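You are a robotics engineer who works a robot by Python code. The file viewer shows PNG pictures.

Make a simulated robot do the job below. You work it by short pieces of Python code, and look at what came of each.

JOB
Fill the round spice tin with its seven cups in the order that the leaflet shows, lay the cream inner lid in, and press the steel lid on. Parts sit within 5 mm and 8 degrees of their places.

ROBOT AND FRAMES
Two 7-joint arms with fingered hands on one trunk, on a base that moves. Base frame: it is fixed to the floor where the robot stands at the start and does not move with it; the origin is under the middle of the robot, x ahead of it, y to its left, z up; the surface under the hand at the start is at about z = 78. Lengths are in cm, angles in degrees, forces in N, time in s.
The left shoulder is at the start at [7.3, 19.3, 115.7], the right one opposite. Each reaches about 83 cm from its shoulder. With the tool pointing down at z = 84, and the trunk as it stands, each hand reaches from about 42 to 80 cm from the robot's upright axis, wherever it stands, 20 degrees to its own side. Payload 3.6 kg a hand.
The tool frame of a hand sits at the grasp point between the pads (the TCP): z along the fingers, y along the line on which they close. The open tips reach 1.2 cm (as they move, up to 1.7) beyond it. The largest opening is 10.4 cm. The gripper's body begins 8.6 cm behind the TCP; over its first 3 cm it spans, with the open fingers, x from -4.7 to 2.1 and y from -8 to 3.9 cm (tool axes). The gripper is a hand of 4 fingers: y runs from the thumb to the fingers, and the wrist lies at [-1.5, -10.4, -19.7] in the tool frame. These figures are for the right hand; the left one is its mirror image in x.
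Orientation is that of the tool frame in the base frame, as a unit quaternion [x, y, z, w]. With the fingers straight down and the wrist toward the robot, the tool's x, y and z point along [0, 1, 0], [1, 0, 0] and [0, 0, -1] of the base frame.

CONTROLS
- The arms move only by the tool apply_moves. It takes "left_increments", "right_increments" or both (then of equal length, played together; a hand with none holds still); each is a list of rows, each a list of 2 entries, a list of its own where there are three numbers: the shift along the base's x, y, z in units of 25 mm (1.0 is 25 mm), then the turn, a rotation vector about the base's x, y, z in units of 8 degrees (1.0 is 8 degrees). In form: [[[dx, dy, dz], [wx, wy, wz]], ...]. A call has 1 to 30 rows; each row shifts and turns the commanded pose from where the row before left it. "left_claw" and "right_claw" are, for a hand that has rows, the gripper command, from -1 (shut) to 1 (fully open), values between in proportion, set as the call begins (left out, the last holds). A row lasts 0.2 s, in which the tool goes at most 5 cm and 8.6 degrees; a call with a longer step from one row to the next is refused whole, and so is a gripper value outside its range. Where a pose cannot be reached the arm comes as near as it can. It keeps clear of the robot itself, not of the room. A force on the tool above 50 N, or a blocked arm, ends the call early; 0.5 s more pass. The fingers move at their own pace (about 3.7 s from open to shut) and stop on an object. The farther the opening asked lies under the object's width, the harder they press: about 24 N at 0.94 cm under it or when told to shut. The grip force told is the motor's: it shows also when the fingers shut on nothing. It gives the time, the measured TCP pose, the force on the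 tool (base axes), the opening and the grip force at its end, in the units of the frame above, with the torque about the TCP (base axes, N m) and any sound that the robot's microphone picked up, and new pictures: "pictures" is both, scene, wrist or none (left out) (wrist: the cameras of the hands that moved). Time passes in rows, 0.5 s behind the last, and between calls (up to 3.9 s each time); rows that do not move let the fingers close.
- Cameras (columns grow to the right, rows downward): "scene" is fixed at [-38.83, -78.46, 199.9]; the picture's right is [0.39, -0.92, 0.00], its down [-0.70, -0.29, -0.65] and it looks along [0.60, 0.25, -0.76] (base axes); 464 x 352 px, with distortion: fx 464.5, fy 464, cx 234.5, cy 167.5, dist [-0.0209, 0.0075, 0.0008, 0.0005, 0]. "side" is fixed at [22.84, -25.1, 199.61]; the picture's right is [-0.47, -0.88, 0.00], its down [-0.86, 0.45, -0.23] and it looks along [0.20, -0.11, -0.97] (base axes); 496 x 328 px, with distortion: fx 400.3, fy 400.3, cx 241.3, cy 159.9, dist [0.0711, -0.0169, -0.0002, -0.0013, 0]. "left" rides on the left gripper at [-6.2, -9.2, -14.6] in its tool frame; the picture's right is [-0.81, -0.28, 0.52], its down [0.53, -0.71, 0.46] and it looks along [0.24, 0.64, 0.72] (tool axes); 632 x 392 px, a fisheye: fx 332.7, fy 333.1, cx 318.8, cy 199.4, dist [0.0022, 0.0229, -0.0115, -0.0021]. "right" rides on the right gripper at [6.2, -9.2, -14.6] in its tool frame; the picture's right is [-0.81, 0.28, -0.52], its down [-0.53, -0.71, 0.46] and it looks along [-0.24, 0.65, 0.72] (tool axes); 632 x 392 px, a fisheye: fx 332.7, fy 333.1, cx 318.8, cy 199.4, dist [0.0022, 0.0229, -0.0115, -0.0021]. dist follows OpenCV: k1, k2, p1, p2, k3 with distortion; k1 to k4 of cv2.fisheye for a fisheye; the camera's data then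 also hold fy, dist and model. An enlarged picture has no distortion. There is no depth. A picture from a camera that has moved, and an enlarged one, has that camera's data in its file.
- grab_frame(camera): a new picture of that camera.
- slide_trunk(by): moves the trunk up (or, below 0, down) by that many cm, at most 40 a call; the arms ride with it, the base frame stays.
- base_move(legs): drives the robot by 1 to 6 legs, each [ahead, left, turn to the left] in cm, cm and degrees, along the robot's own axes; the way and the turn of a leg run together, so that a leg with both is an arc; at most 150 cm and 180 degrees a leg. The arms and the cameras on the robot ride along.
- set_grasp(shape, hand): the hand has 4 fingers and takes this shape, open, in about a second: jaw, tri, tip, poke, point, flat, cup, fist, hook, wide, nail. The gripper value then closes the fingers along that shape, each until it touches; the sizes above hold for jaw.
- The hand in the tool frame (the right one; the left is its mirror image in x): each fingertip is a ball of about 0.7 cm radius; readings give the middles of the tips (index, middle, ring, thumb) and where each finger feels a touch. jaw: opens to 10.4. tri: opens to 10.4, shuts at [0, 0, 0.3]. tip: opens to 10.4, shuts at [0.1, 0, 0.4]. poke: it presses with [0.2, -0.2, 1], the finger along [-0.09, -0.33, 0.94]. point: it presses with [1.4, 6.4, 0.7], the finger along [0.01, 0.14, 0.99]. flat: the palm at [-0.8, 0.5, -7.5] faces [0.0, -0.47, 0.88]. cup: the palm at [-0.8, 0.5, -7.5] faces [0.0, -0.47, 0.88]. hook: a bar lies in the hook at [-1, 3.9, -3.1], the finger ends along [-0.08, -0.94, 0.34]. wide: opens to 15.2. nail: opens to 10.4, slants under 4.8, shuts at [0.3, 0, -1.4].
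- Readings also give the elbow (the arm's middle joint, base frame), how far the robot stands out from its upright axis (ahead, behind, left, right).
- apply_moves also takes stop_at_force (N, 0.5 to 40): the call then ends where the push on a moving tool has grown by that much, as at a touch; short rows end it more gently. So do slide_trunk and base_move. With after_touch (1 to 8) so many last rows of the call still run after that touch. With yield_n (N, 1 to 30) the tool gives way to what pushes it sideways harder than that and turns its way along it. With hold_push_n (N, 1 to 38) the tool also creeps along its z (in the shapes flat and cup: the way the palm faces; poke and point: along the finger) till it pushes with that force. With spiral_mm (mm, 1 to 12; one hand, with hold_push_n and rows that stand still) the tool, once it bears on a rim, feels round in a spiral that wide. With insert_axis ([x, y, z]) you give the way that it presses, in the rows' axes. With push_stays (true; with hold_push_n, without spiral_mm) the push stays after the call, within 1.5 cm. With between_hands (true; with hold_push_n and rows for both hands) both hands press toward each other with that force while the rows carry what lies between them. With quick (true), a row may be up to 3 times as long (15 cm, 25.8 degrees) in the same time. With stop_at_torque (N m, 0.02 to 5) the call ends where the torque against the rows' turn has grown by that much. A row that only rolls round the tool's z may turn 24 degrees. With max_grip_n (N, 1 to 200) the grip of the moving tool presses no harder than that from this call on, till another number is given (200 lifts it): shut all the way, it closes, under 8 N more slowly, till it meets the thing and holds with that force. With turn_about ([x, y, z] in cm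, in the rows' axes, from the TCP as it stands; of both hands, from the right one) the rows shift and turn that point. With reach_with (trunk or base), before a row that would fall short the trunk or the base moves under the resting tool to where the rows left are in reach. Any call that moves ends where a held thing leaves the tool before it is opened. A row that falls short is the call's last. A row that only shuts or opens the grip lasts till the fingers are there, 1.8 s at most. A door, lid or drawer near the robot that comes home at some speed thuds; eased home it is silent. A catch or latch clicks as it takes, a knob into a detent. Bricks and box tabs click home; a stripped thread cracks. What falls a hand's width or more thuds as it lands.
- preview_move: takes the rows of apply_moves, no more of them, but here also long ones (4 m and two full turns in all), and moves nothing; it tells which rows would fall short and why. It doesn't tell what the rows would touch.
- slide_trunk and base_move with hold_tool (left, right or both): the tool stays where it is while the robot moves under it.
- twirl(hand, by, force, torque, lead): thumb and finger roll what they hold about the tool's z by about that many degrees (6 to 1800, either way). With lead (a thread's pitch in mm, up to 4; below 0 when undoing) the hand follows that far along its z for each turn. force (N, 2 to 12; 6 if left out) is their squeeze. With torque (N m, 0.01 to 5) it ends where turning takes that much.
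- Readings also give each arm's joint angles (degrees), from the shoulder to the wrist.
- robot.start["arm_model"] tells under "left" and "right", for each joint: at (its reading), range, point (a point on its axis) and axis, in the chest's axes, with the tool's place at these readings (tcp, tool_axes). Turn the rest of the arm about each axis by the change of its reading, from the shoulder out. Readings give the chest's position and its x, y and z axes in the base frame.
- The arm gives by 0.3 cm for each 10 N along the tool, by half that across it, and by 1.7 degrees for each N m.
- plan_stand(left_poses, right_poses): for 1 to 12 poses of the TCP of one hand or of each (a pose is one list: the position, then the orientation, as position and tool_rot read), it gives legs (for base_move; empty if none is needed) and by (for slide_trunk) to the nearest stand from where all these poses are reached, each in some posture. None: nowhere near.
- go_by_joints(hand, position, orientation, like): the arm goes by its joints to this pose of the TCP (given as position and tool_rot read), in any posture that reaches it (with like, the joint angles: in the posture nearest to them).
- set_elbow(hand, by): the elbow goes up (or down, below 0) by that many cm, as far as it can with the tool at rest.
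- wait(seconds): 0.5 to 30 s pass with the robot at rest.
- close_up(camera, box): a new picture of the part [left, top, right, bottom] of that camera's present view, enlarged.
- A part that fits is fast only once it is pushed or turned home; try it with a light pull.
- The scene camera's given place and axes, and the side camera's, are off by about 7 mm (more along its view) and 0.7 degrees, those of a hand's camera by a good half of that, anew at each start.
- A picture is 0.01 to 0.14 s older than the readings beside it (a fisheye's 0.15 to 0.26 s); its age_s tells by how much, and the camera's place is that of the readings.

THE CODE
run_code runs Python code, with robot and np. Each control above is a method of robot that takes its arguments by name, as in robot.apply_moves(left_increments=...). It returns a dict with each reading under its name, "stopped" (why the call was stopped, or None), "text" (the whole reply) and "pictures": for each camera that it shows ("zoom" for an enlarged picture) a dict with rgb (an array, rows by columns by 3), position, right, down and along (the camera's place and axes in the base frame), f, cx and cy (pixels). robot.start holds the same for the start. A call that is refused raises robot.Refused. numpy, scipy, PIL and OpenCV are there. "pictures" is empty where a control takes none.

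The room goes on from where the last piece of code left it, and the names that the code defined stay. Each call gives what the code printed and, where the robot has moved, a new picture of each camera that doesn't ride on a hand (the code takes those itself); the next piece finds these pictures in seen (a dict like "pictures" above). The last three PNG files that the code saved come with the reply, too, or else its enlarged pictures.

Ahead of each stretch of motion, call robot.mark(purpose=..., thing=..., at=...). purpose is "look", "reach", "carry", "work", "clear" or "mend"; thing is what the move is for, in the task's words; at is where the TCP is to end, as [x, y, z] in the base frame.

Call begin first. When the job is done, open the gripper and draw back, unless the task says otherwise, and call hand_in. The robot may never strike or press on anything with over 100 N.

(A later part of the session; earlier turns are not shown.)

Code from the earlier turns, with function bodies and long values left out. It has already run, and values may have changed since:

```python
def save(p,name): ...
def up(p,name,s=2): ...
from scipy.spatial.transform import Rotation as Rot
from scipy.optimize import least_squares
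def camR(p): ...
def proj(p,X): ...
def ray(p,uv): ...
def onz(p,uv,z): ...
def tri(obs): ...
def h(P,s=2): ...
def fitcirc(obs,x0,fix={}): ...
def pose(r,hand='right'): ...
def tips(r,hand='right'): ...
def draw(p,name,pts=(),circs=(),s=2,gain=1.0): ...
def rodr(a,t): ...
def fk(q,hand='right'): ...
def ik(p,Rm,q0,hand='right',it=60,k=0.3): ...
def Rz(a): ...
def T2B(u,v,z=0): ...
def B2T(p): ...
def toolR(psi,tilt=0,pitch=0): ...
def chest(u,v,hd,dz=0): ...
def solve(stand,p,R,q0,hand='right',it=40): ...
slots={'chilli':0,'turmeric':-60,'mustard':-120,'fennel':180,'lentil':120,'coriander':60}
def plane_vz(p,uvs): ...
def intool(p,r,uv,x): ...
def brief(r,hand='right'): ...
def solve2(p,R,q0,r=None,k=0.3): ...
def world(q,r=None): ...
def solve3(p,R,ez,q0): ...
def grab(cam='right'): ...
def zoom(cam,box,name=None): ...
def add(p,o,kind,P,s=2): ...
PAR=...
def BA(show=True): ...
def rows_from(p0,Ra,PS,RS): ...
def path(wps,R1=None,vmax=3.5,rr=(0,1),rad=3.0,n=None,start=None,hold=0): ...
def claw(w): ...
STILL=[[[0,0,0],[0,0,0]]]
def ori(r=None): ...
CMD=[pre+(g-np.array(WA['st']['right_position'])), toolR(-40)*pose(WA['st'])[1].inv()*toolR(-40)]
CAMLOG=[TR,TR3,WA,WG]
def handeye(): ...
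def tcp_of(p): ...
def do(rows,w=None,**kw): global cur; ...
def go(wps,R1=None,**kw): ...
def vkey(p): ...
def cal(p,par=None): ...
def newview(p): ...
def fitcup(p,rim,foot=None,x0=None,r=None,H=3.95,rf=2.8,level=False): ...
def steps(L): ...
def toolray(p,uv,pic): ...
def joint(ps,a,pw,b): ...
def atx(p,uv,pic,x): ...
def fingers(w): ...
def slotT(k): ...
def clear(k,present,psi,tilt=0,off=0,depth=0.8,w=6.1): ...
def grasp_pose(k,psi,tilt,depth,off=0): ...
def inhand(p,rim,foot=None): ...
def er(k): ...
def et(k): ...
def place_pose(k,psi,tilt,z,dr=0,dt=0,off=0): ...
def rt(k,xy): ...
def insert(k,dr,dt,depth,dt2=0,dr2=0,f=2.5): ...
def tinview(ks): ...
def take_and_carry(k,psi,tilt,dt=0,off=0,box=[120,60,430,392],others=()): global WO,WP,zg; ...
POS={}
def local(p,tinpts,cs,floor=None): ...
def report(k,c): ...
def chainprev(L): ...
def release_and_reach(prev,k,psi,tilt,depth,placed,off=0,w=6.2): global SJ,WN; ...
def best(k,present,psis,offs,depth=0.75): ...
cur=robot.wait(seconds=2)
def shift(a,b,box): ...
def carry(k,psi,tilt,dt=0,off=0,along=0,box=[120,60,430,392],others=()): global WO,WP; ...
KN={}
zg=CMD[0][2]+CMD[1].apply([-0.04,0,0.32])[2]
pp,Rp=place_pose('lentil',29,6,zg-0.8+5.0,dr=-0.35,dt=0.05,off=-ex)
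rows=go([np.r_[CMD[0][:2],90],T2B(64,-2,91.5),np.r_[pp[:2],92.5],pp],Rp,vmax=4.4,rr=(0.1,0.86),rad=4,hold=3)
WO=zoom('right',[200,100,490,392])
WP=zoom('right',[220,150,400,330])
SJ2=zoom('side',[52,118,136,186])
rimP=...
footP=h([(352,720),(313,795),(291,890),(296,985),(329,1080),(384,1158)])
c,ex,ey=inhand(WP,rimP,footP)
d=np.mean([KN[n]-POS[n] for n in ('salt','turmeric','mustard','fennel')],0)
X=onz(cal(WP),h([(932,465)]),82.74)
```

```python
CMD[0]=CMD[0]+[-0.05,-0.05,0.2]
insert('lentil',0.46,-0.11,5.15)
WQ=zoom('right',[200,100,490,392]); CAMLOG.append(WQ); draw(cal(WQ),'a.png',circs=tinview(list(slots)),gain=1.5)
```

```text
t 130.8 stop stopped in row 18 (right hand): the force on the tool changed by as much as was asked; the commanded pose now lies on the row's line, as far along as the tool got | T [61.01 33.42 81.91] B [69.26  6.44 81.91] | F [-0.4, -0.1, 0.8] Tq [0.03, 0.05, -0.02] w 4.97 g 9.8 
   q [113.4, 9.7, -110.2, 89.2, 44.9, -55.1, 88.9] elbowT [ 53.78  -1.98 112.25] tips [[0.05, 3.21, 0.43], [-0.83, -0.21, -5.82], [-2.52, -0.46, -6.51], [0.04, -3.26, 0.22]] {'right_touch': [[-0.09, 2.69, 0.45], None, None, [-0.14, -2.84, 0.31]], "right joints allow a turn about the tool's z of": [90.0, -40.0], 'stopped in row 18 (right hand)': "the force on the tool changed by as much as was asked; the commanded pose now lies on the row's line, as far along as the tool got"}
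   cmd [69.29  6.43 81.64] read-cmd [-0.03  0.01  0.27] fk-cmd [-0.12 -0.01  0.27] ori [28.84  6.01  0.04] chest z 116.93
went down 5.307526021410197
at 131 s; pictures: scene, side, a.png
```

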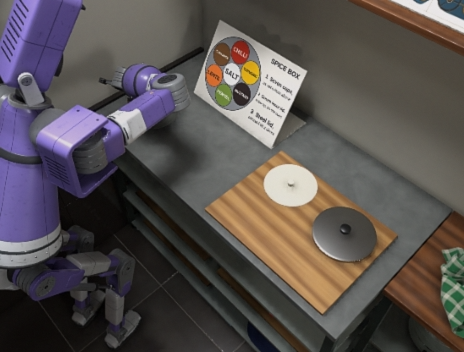

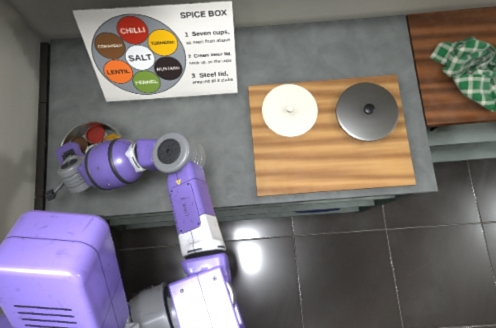

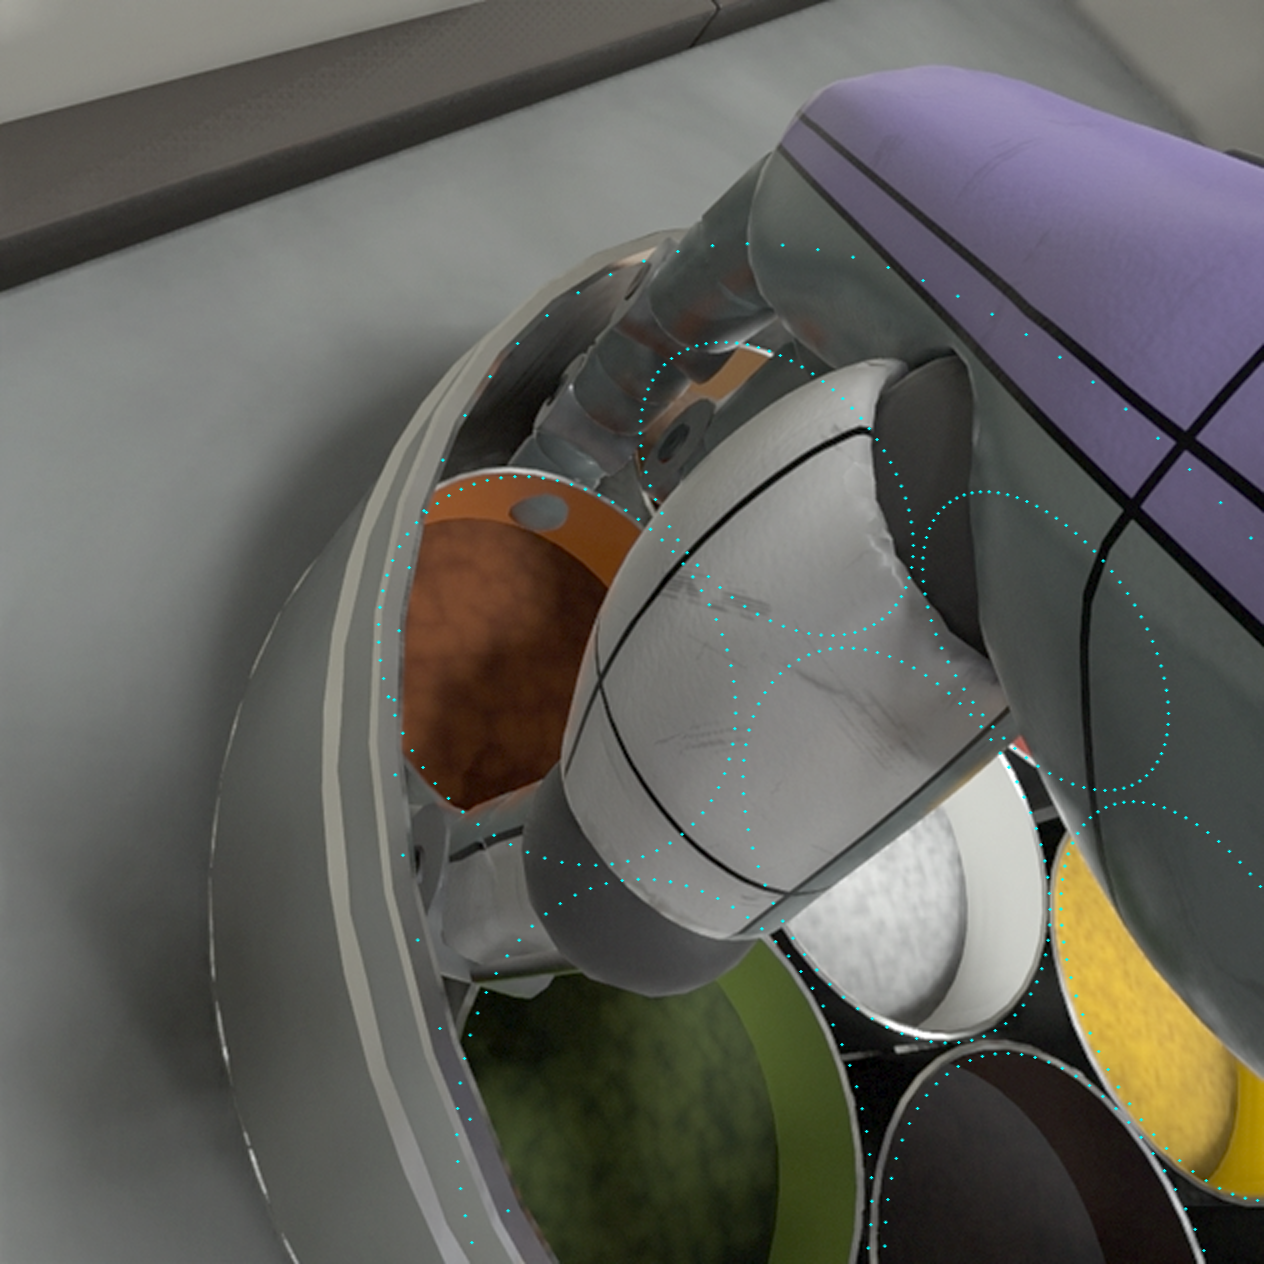

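```python
robot.mark(purpose='clear',thing='lentil cup',at=[float(CMD[0][0]),float(CMD[0][1]),90.0])
do(STILL,w=5.8)
Rg=toolR(-10); g=np.r_[PAR['cream'],80.6]-Rg.apply([0,0,0.35])
rows=steps([(0,0,0.4),(0,0,0.8)]); s0=(CMD[0]+[0,0,1.2],CMD[1])
rows+=path([np.r_[CMD[0][:2],90],np.r_[g[:2],89],g+[0,0,3.5]],Rg,vmax=4.6,rr=(0.12,0.92),rad=3,start=s0,hold=1)
pv=robot.preview_move(right_increments=rows); print(len(rows),pv['text'])
if cur['right_gripper_force']<1 and pv['text'].startswith('every'):
    robot.mark(purpose='reach',thing='cream inner lid',at=[float(x) for x in g])
    do(rows)
    WN=zoom('right',[120,90,420,392]); CAMLOG.append(WN); draw(cal(WN),'a.png',tips(cur),circs=[(*PAR['cream'],*PAR['Kcream']),(*PAR['cream'],*PAR['Kcreamknob'])],gain=1.0)
    SJ=zoom('side',[52,118,136,186]); draw(cal(SJ),'b.png',circs=tinview(list(slots)),gain=1.3)
    SK=zoom('scene',[118,76,188,132]); draw(cal(SK),'c.png',circs=tinview(list(slots)),gain=1.6)
```

```text
t 132.1 stop None | T [61.01 33.41 81.87] B [69.26  6.43 81.87] | F [0.7, -0.3, -0.2] Tq [0.02, 0.01, 0.01] w 5.75 g 0.0 
   q [113.4, 9.7, -110.2, 89.2, 44.8, -55.1, 89.0] elbowT [ 53.78  -1.98 112.25] tips [[0.04, 3.64, 0.38], [-0.86, -0.4, -4.96], [-2.51, -0.71, -5.91], [0.02, -3.73, 0.3]] {'left_mean force': [-0.15, -0.3, 0.1], 'right_mean force': [-0.08, 0.09, 0.26], "right joints allow a turn about the tool's z of": [90.0, -40.0]}
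   cmd [69.29  6.43 81.93] read-cmd [-0.03 -0.   -0.06] fk-cmd [-0.08 -0.01 -0.01] ori [28.84  6.01  0.04] chest z 116.93
23 every row is in reach
right fingertips at the last pose, as now bent (base frame): [[58.2, -61.1, 84.0], [54.5, -59.6, 89.4], [53.3, -60.9, 90.3], [52.2, -57.1, 84.1]]
t 137.0 stop None | T [ 74.02 -32.19  84.44] B [ 55.15 -58.94  84.44] | F [0.0, -0.9, -0.4] Tq [0.0, 0.0, -0.01] w 5.76 g 0.0 
   q [121.9, 83.7, -115.5, 82.5, 70.0, -35.3, 38.3] elbowT [ 37.04 -35.12 114.74] tips [[0.04, 3.64, 0.38], [-0.8, -0.4, -4.71], [-2.48, -0.7, -5.53], [0.02, -3.73, 0.3]] {"right joints allow a turn about the tool's z of": [120.0, -10.0]}
   cmd [ 55.22 -59.12  84.45] read-cmd [-0.07  0.18 -0.01] fk-cmd [-0.01  0.22 -0.11] ori [-9.98  0.26  0.25] chest z 116.73
at 137 s; pictures: scene, side, a.png, b.png, c.png
```

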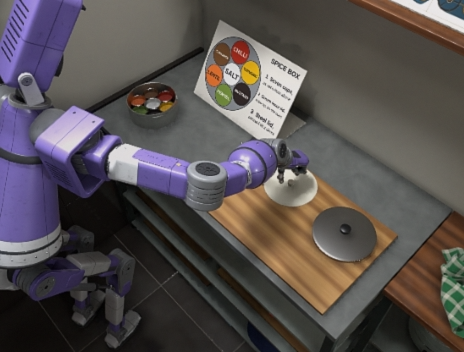

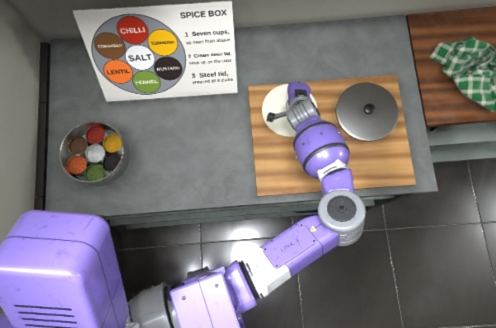

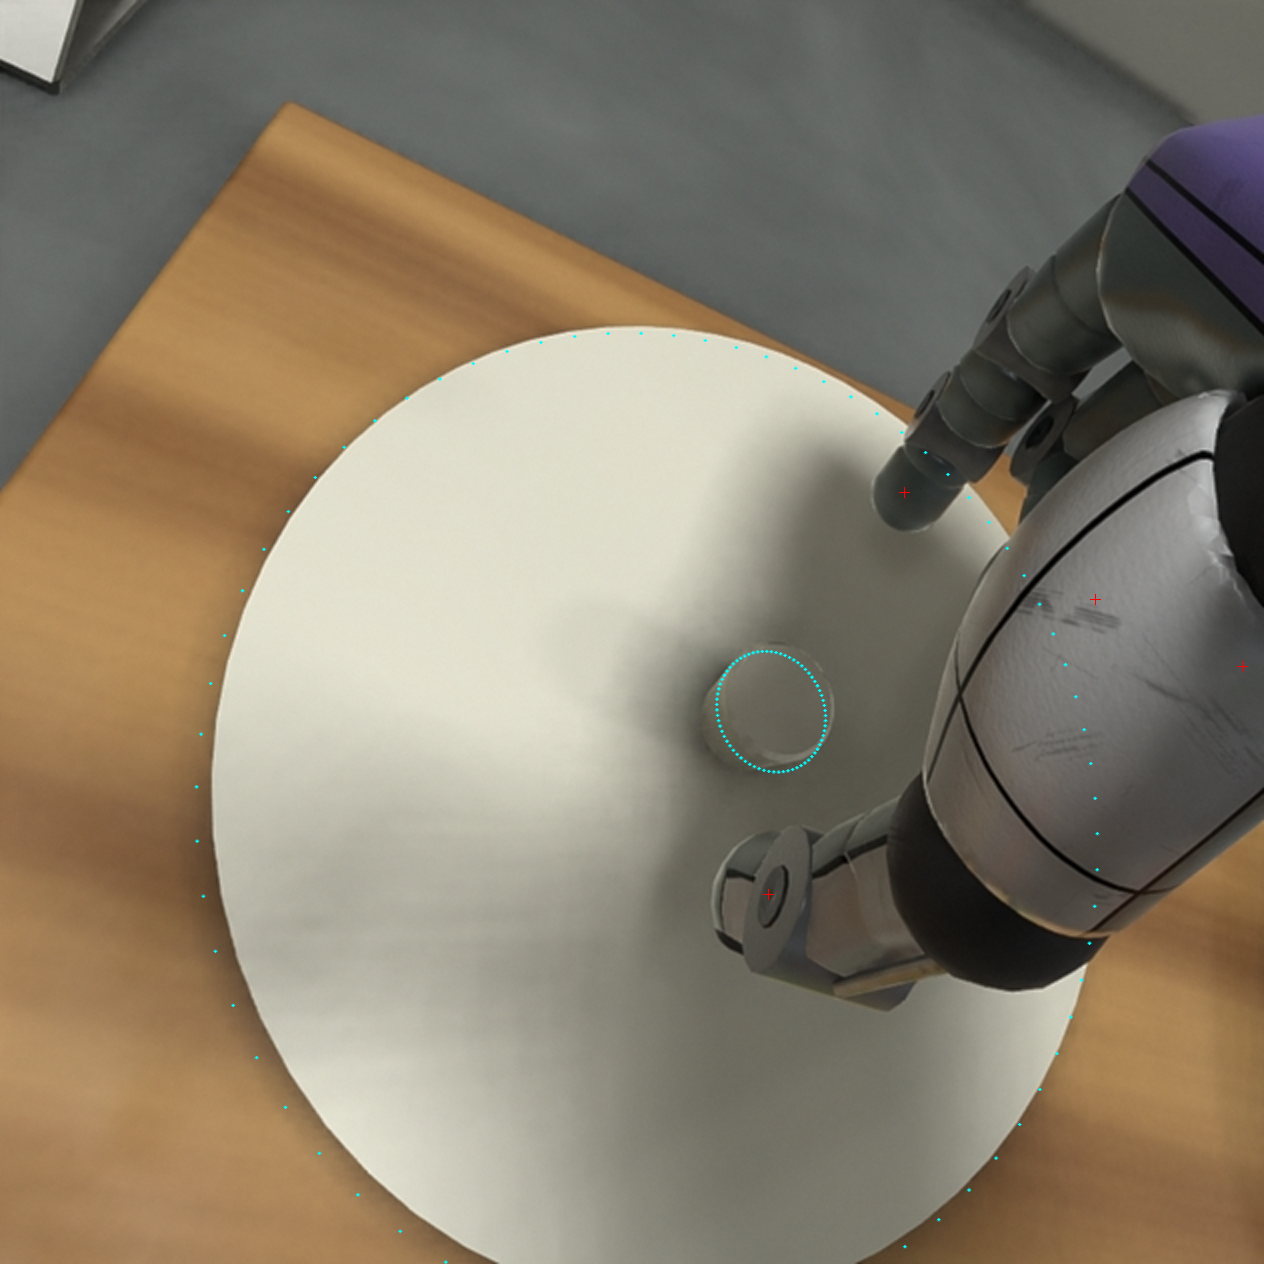

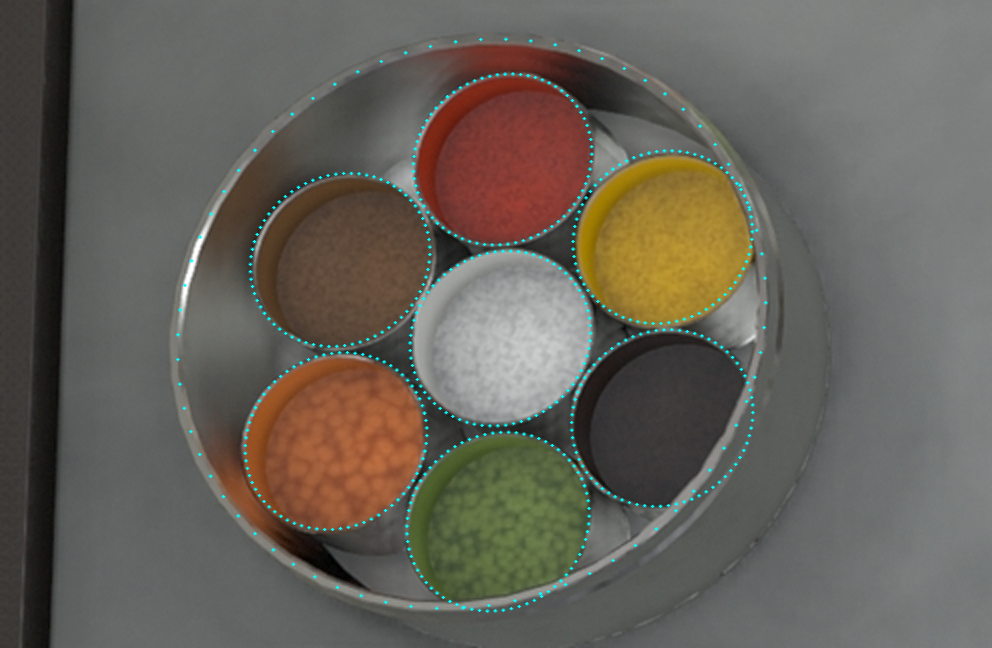

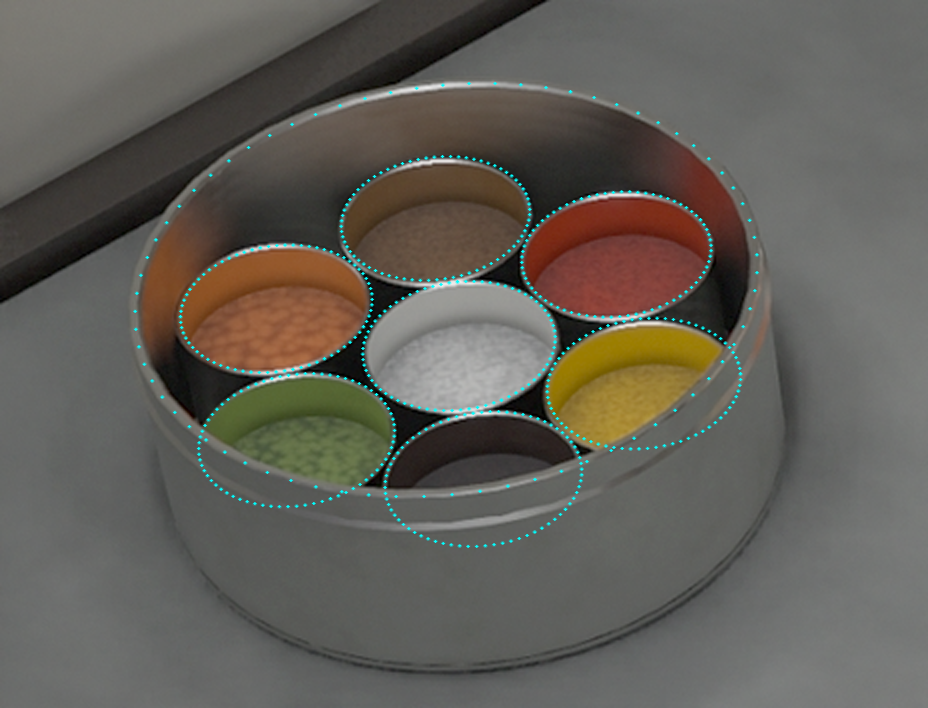

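```python
crN=h([(630,326),(520,342),(420,390),(330,472),(260,580),(220,700),(213,820),(240,965),(310,1105),(410,1210),(730,336),(830,377),(895,420),(990,518),(1075,1000),(1030,1105),(960,1192),(880,1250)])
q,e=fitcirc([(cal(WN),crN)],[55,-59,79.66,8.74],{'r':8.74}); P,R=tcp_of(WN); print(q,e,q[:3]-P)
d=q[:2]-P[:2]
g=np.r_[CMD[0][:2]+0.7*d,80.6+0.35]
do(go([g],Rg,vmax=1.4,hold=3),w=4.0)
WN=zoom('right',[120,90,420,392]); CAMLOG.append(WN); draw(cal(WN),'a.png',tips(cur),circs=[(*PAR['cream'],*PAR['Kcream']),(*PAR['cream'],*PAR['Kcreamknob'])],gain=1.0)
SK=zoom('scene',[255,155,330,212]); draw(cal(SK),'c.png',tips(cur),gain=1.0)
```

```text
[ 55.38 -59.31  79.64   8.74] 0.044 [ 0.19 -0.28 -4.79]
t 138.4 stop None | T [ 74.22 -32.39  80.85] B [ 55.25 -59.2   80.85] | F [0.2, -0.1, -0.8] Tq [0.01, 0.0, 0.02] w 4.12 g 0.0 
   q [121.1, 79.8, -123.0, 78.4, 69.9, -27.9, 42.1] elbowT [ 38.61 -34.08 114.82] tips [[0.08, 2.65, 0.42], [-0.88, -0.37, -4.68], [-2.5, -0.66, -5.52], [0.02, -2.75, 0.25]] {'left_mean force': [0.21, -0.11, 0.28], 'right_mean force': [0.23, -0.01, 0.02], "right joints allow a turn about the tool's z of": [110.0, 0.0]}
   cmd [ 55.36 -59.31  80.95] read-cmd [-0.11  0.11 -0.1 ] fk-cmd [-0.01  0.22 -0.1 ] ori [-9.98  0.26  0.25] chest z 116.93
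at 138 s; pictures: scene, side, a.png, c.png
```

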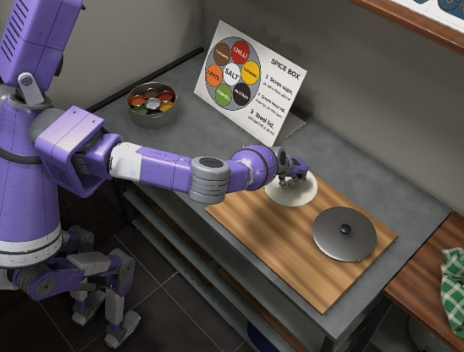

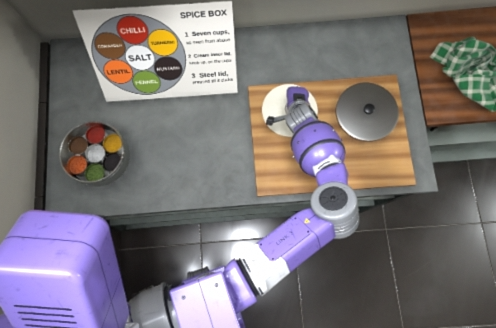

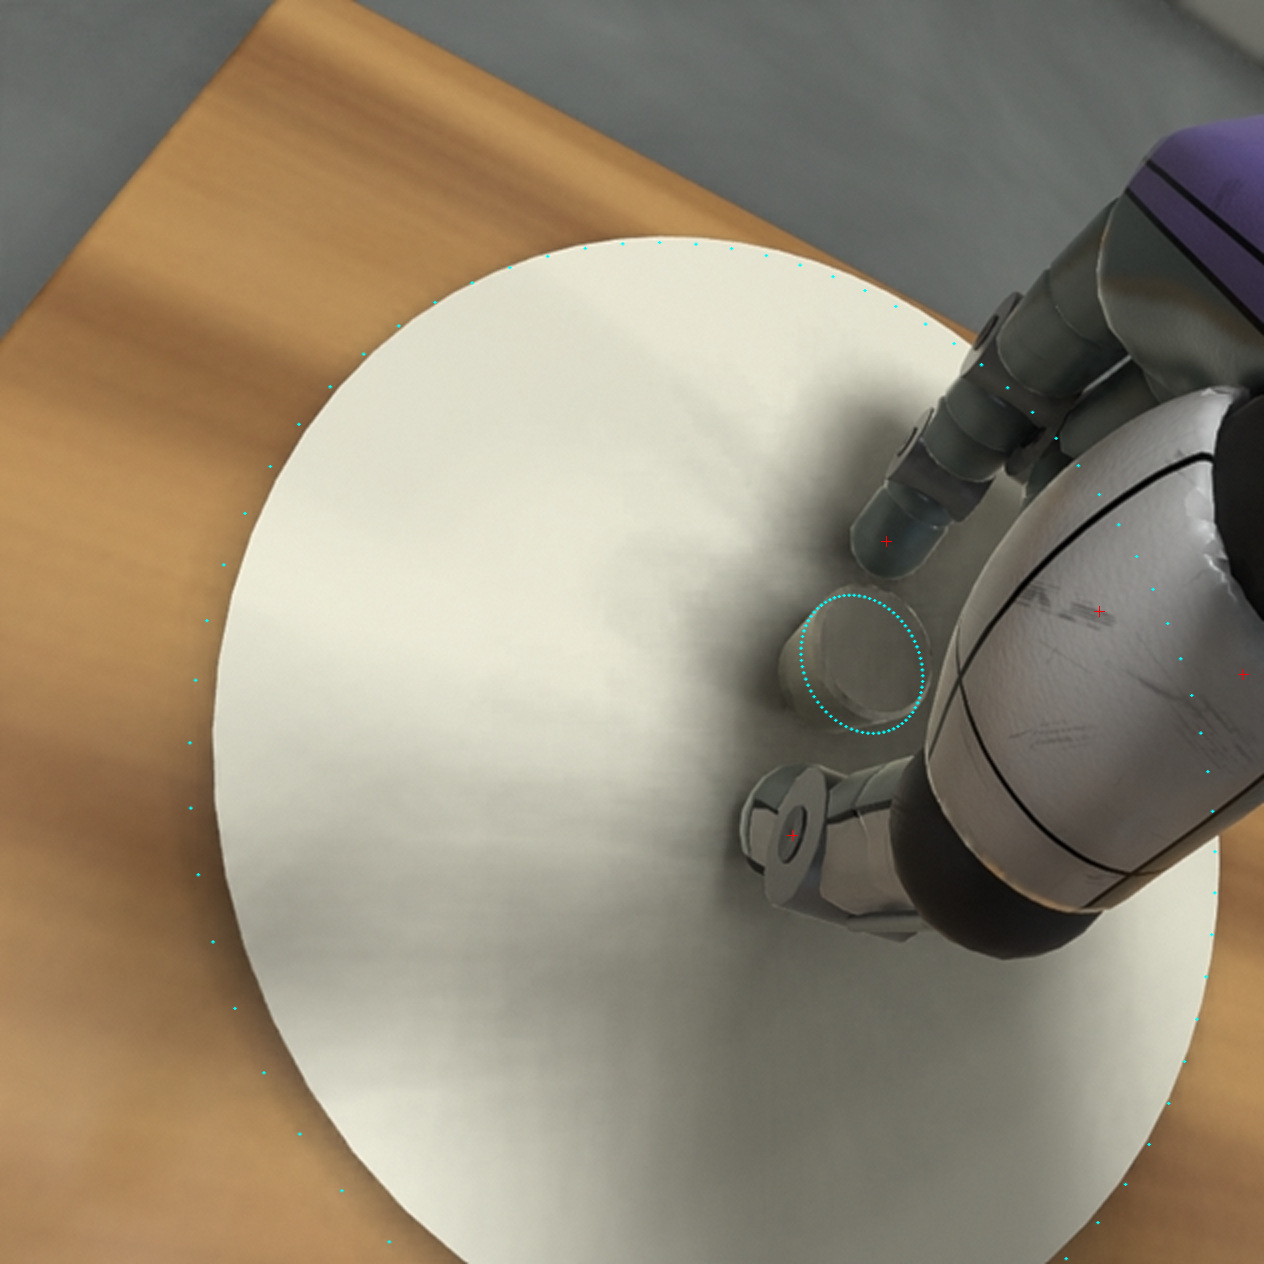

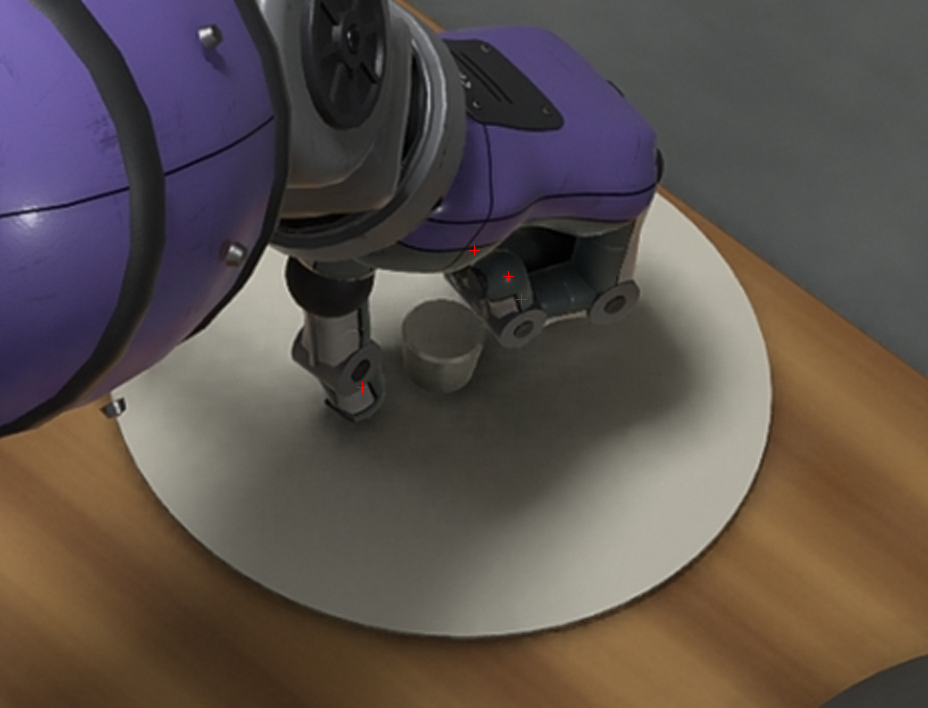

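```python
def fitdisc(p,P,r,x0,level=False):
    c=fitcup(p,P,None,x0=x0,r=r,level=level); T,R=tcp_of(p); print('centre',c[0],'lean',c[2],'rms',c[3],'in tool',R.inv().apply(c[0]-T)); return c,R.inv().apply(c[0]-T)
crN=h([(670,236),(560,251),(450,296),(350,375),(280,472),(232,600),(213,740),(232,900),(290,1050),(370,1172),(450,1250),(780,251),(880,289),(960,337),(1219,870),(1205,1000),(1165,1110),(1100,1208),(1060,1252)])
fitdisc(WN,crN,8.74,[55.3,-59.3,79.66]); c,e=fitdisc(WN,crN,8.74,[55.3,-59.3,79.66],True)
```

```text
centre [ 55.39 -59.36  79.66] lean [-0.05  0.01] rms 0.013 in tool [-0.05  0.03  1.21]
centre [ 55.39 -59.36  79.66] lean [-0.  0.] rms 0.013 in tool [-0.05  0.03  1.21]
at 138 s; pictures: none, as the robot has not moved
```

```python
r=do(STILL*2,w=0.9,max_grip_n=10)
CMD[0]=CMD[0]+[-0.03,0.08,-0.05]
pp=np.r_[PAR['tin'],87.6]; Rp=toolR(25)
rows=go([np.r_[CMD[0][:2],88],np.r_[pp[:2],92],pp],Rp,vmax=4.2,rr=(0.1,0.86),rad=3,hold=3)
pv=robot.preview_move(right_increments=rows); print(len(rows),pv['text'])
if r['right_gripper_force']>6 and r['right_gripper_width']>1.0 and pv['text'].startswith('every'):
    robot.mark(purpose='carry',thing='cream inner lid',at=[float(pp[0]),float(pp[1]),84.2])
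    do(rows)
WO=zoom('right',[100,70,440,392]); CAMLOG.append(WO); draw(cal(WO),'a.png',circs=[(*PAR['tin'],*PAR['Ktinrim']),(*PAR['tin'],*PAR['Ktinfoot'])],gain=1.3)
SJ2=zoom('side',[52,118,136,186]); draw(cal(SJ2),'b.png',circs=[(*PAR['tin'],*PAR['Ktinrim'])],gain=1.3)
SK=zoom('scene',[118,76,188,132]); draw(cal(SK),'c.png',circs=[(*PAR['tin'],*PAR['Ktinrim'])],gain=1.4)
```

```text
t 139.9 stop None | T [ 74.21 -32.4   80.84] B [ 55.24 -59.21  80.84] | F [-0.1, -0.1, -0.2] Tq [0.01, -0.01, -0.03] w 1.8 g 10.3 
   q [121.1, 79.8, -123.0, 78.4, 69.8, -27.8, 42.2] elbowT [ 38.61 -34.08 114.82] tips [[0.2, 1.47, 0.48], [-0.81, -0.44, -5.39], [-2.57, -0.69, -6.26], [-0.01, -1.47, 0.34]] {'left_mean force': [0.05, 0.06, -0.04], 'right_mean force': [-0.07, 0.26, -0.26], 'right_touch': [[0.1, 1.13, 0.35], None, None, [0.01, -1.01, 0.17]], "right joints allow a turn about the tool's z of": [110.0, 0.0]}
   cmd [ 55.36 -59.31  80.95] read-cmd [-0.12  0.1  -0.11] fk-cmd [ 0.02  0.21 -0.08] ori [-9.98  0.26  0.25] chest z 116.93
24 every row is in reach
right fingertips at the last pose, as now bent (base frame): [[71.5, 0.0, 87.1], [69.7, -1.1, 92.9], [69.4, -2.7, 93.8], [68.5, -0.2, 87.2]]
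t 144.9 stop None | T [64.34 27.75 87.4 ] B [70.07 -0.08 87.4 ] | F [-0.5, -0.4, 0.1] Tq [0.02, 0.0, -0.01] w 1.8 g 9.9 
   q [120.2, 17.3, -108.1, 96.1, 50.8, -63.0, 83.8] elbowT [ 54.48  -5.64 116.08] tips [[0.2, 1.47, 0.48], [-0.98, -0.3, -5.74], [-2.47, -0.39, -6.62], [-0.01, -1.53, 0.15]] {'left_mean force': [-0.15, 0.19, -0.06], 'right_mean force': [0.12, 0.2, -0.76], 'right_touch': [[0.05, 1.05, 0.27], None, None, [0.0, -0.88, 0.2]], "right joints allow a turn about the tool's z of": [110.0, -40.0]}
   cmd [69.95 -0.04 87.6 ] read-cmd [ 0.12 -0.04 -0.2 ] fk-cmd [ 0.08 -0.   -0.21] ori [25.1   0.    0.16] chest z 116.98
at 145 s; pictures: scene, side, a.png, b.png, c.png
```

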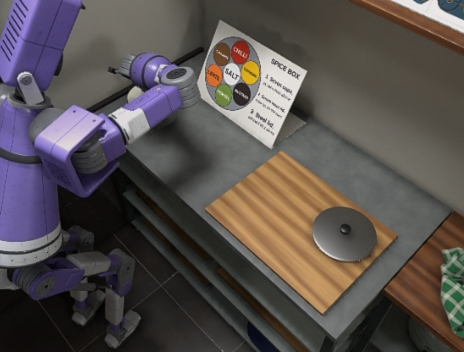

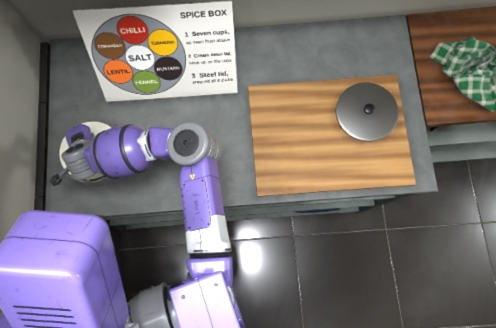

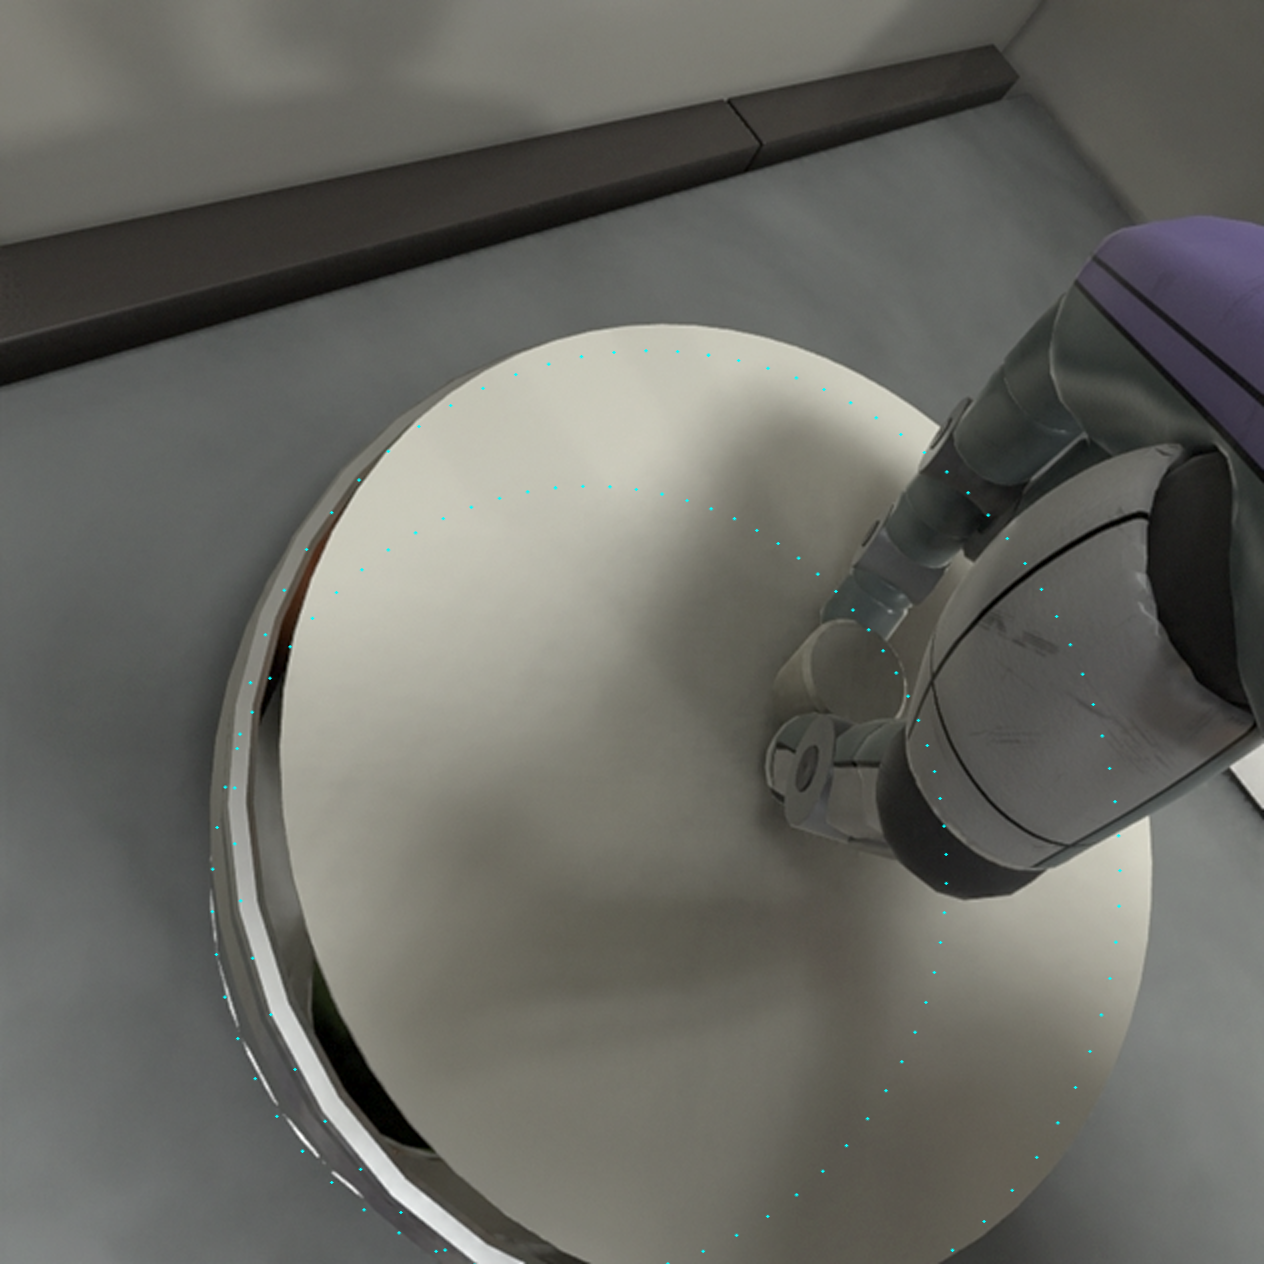

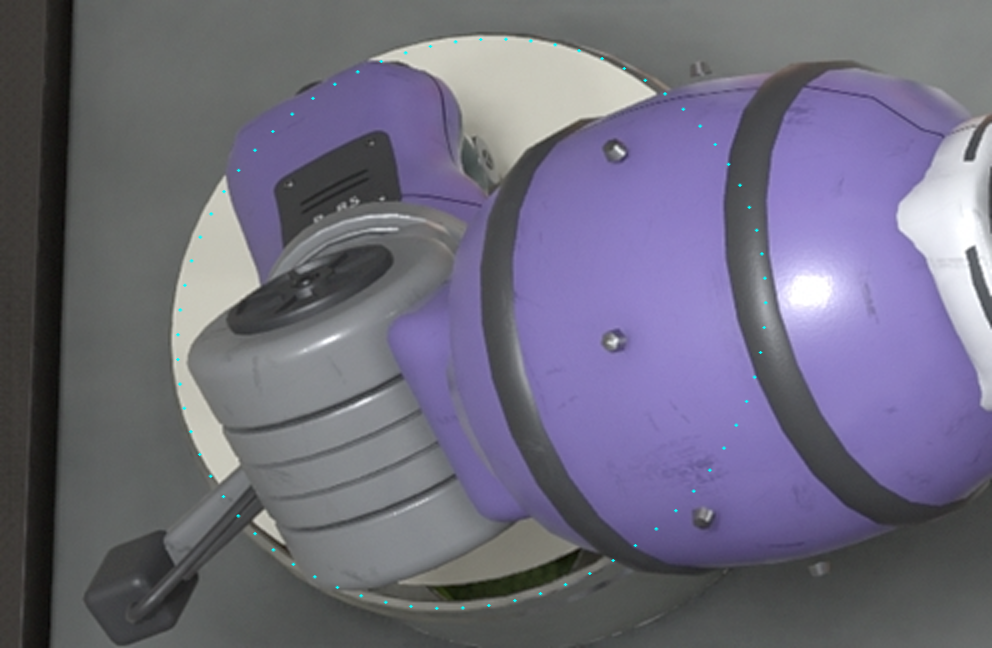

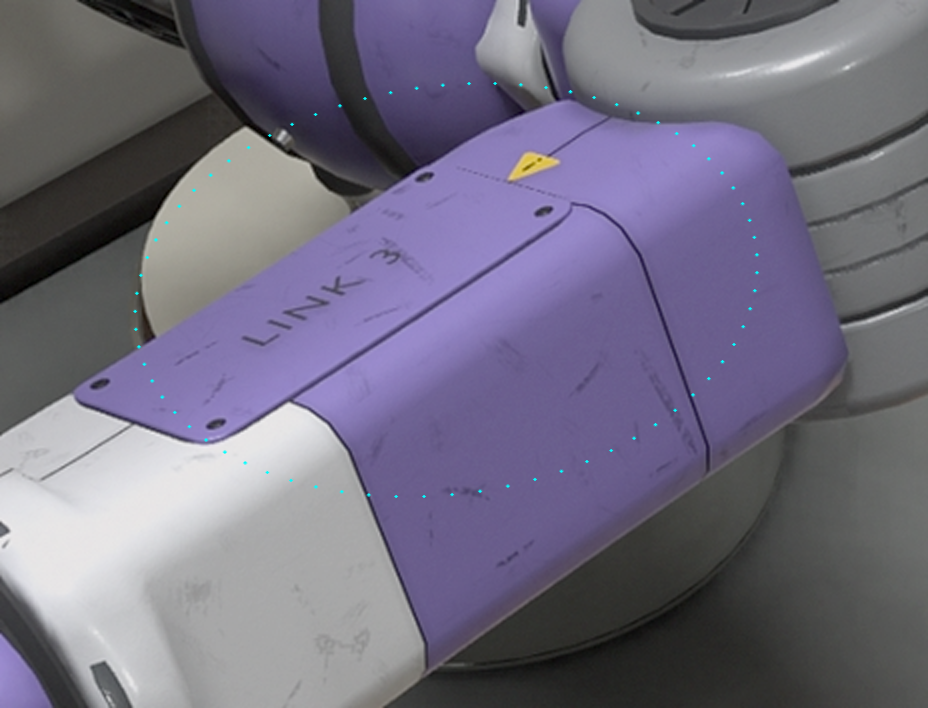

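```python
crO=h([(660,323),(560,338),(470,377),(390,447),(330,540),(293,640),(280,750),(293,880),(335,1010),(400,1115),(480,1198),(560,1250),(760,336),(850,371),(925,417),(1152,860),(1143,970),(1110,1080),(1050,1178),(970,1246)])
crS=h([(490,36),(420,46),(560,44),(630,77),(215,190),(187,250),(172,340),(180,410),(210,475),(420,584),(480,584),(560,557)])
crK=h([(230,135),(185,172),(155,220),(143,275),(150,330)])
c,e=fitdisc(WO,crO,8.74,[70,0,86.2])
local(WO,h([(415,423),(365,472),(320,530),(283,590),(258,660),(243,730),(237,800),(243,880),(265,970),(305,1070),(360,1155),(420,1215),(480,1255)]),{})
c,e=fitdisc(WO,crO,8.74,[70,0,86.2])
def fitmulti(obs,r,x0):
    def res(v):
        n=np.array([v[3],v[4],1.]);n/=np.linalg.norm(n);o=[v[3:]*2]
        for p,uv in obs:
            q=cal(p);d=ray(q,uv);X=q['position']+d*(((v[:3]-q['position'])@n)/(d@n))[:,None];o.append(np.linalg.norm(X-v[:3],axis=1)-r)
        return np.concatenate(o)
    s=least_squares(res,np.r_[x0,0,0]);print('multi',s.x[:3],np.degrees(s.x[3:]),np.sqrt(np.mean(s.fun**2)).round(3));return s.x
fitmulti([(SJ2,crS),(SK,crK)],8.74,[70,0,86.2]);fitmulti([(SJ2,crS),(SK,crK),(WO,crO)],8.74,[70,0,86.2])
print(fitcirc([(cal(SJ2),crS)],[70,0,86.2,8.74],{'z':c[0][2]}),PAR['tin'])
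print('tin in side',fitcirc([(cal(SJ),h([(490,38),(400,52),(300,105),(230,180),(190,265),(176,360),(197,455),(255,535),(340,589),(440,607),(540,593),(630,549),(710,472),(755,380),(767,280),(745,185),(690,110),(600,55)]))],[70,0,85.17,9.06],{'z':85.17}))
```

```text
centre [70.17 -0.03 86.6 ] lean [ 2.29 -0.65] rms 0.018 in tool [ 0.02 -0.03  1.11]
view [-0.02  0.1  -0.07  0.02  0.    0.  ] rms 0.36
centre [70.05 -0.06 86.6 ] lean [ 2.31 -0.65] rms 0.018 in tool [-0.   -0.16  1.11]
multi [70.04 -0.08 86.28] [ 1.32 -0.7 ] 0.045
multi [70.03 -0.08 86.46] [1.27 0.14] 0.061
(array([69.9 , -0.13, 86.6 ,  8.68]), 0.067) [69.95 -0.04]
tin in side (array([69.97, -0.08, 85.17,  9.11]), 0.033)
at 145 s; pictures: none, as the robot has not moved
```

```python
rows=[[[-0.11/2.5,0.02/2.5,-0.2/2.5],[-0.5/8,-2.0/8,0]]]+steps([(0,0,-0.3)]*4+[(0,0,-0.45)]*3+[(0,0,-0.3),(0,0,-0.2),(0,0,-0.15)]+[(0,0,-0.1)]*7)
c0=CMD[0].copy(); R1=Rot.from_rotvec(np.radians([-0.5,-2,0]))*CMD[1]
r=do(rows,stop_at_force=2.5); CMD[1]=R1; print('down',87.4-pose(r)[0][2])
WQ=zoom('right',[100,70,440,392]); CAMLOG.append(WQ); draw(cal(WQ),'a.png',circs=[(*PAR['tin'],*PAR['Ktinrim']),(*PAR['tin'],83.0,8.74)],gain=1.3)
```

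```text
t 148.2 stop stopped in row 14 (right hand): the force on the tool changed by as much as was asked; the commanded pose now lies on the row's line, as far along as the tool got | T [64.13 27.68 84.19] B [69.85 -0.07 84.19] | F [-0.3, -0.3, 0.6] Tq [0.0, 0.02, 0.06] w 2.09 g 10.2 
   q [115.8, 16.7, -109.6, 95.5, 43.2, -62.5, 87.4] elbowT [ 54.07  -5.43 113.45] tips [[0.09, 1.55, 0.27], [-0.93, -0.11, -5.92], [-2.47, -0.39, -6.62], [-0.01, -1.53, 0.15]] {'right_touch': [[0.02, 1.17, 0.15], None, None, [-0.01, -1.06, 0.23]], "right joints allow a turn about the tool's z of": [110.0, -40.0], 'stopped in row 14 (right hand)': "the force on the tool changed by as much as was asked; the commanded pose now lies on the row's line, as far along as the tool got"}
   cmd [69.84 -0.02 83.5 ] read-cmd [ 0.01 -0.05  0.69] fk-cmd [ 0.03 -0.03  0.49] ori [25.03 -0.51 -1.78] chest z 116.97
down 3.210000000000008
at 148 s; pictures: scene, side, a.png
```

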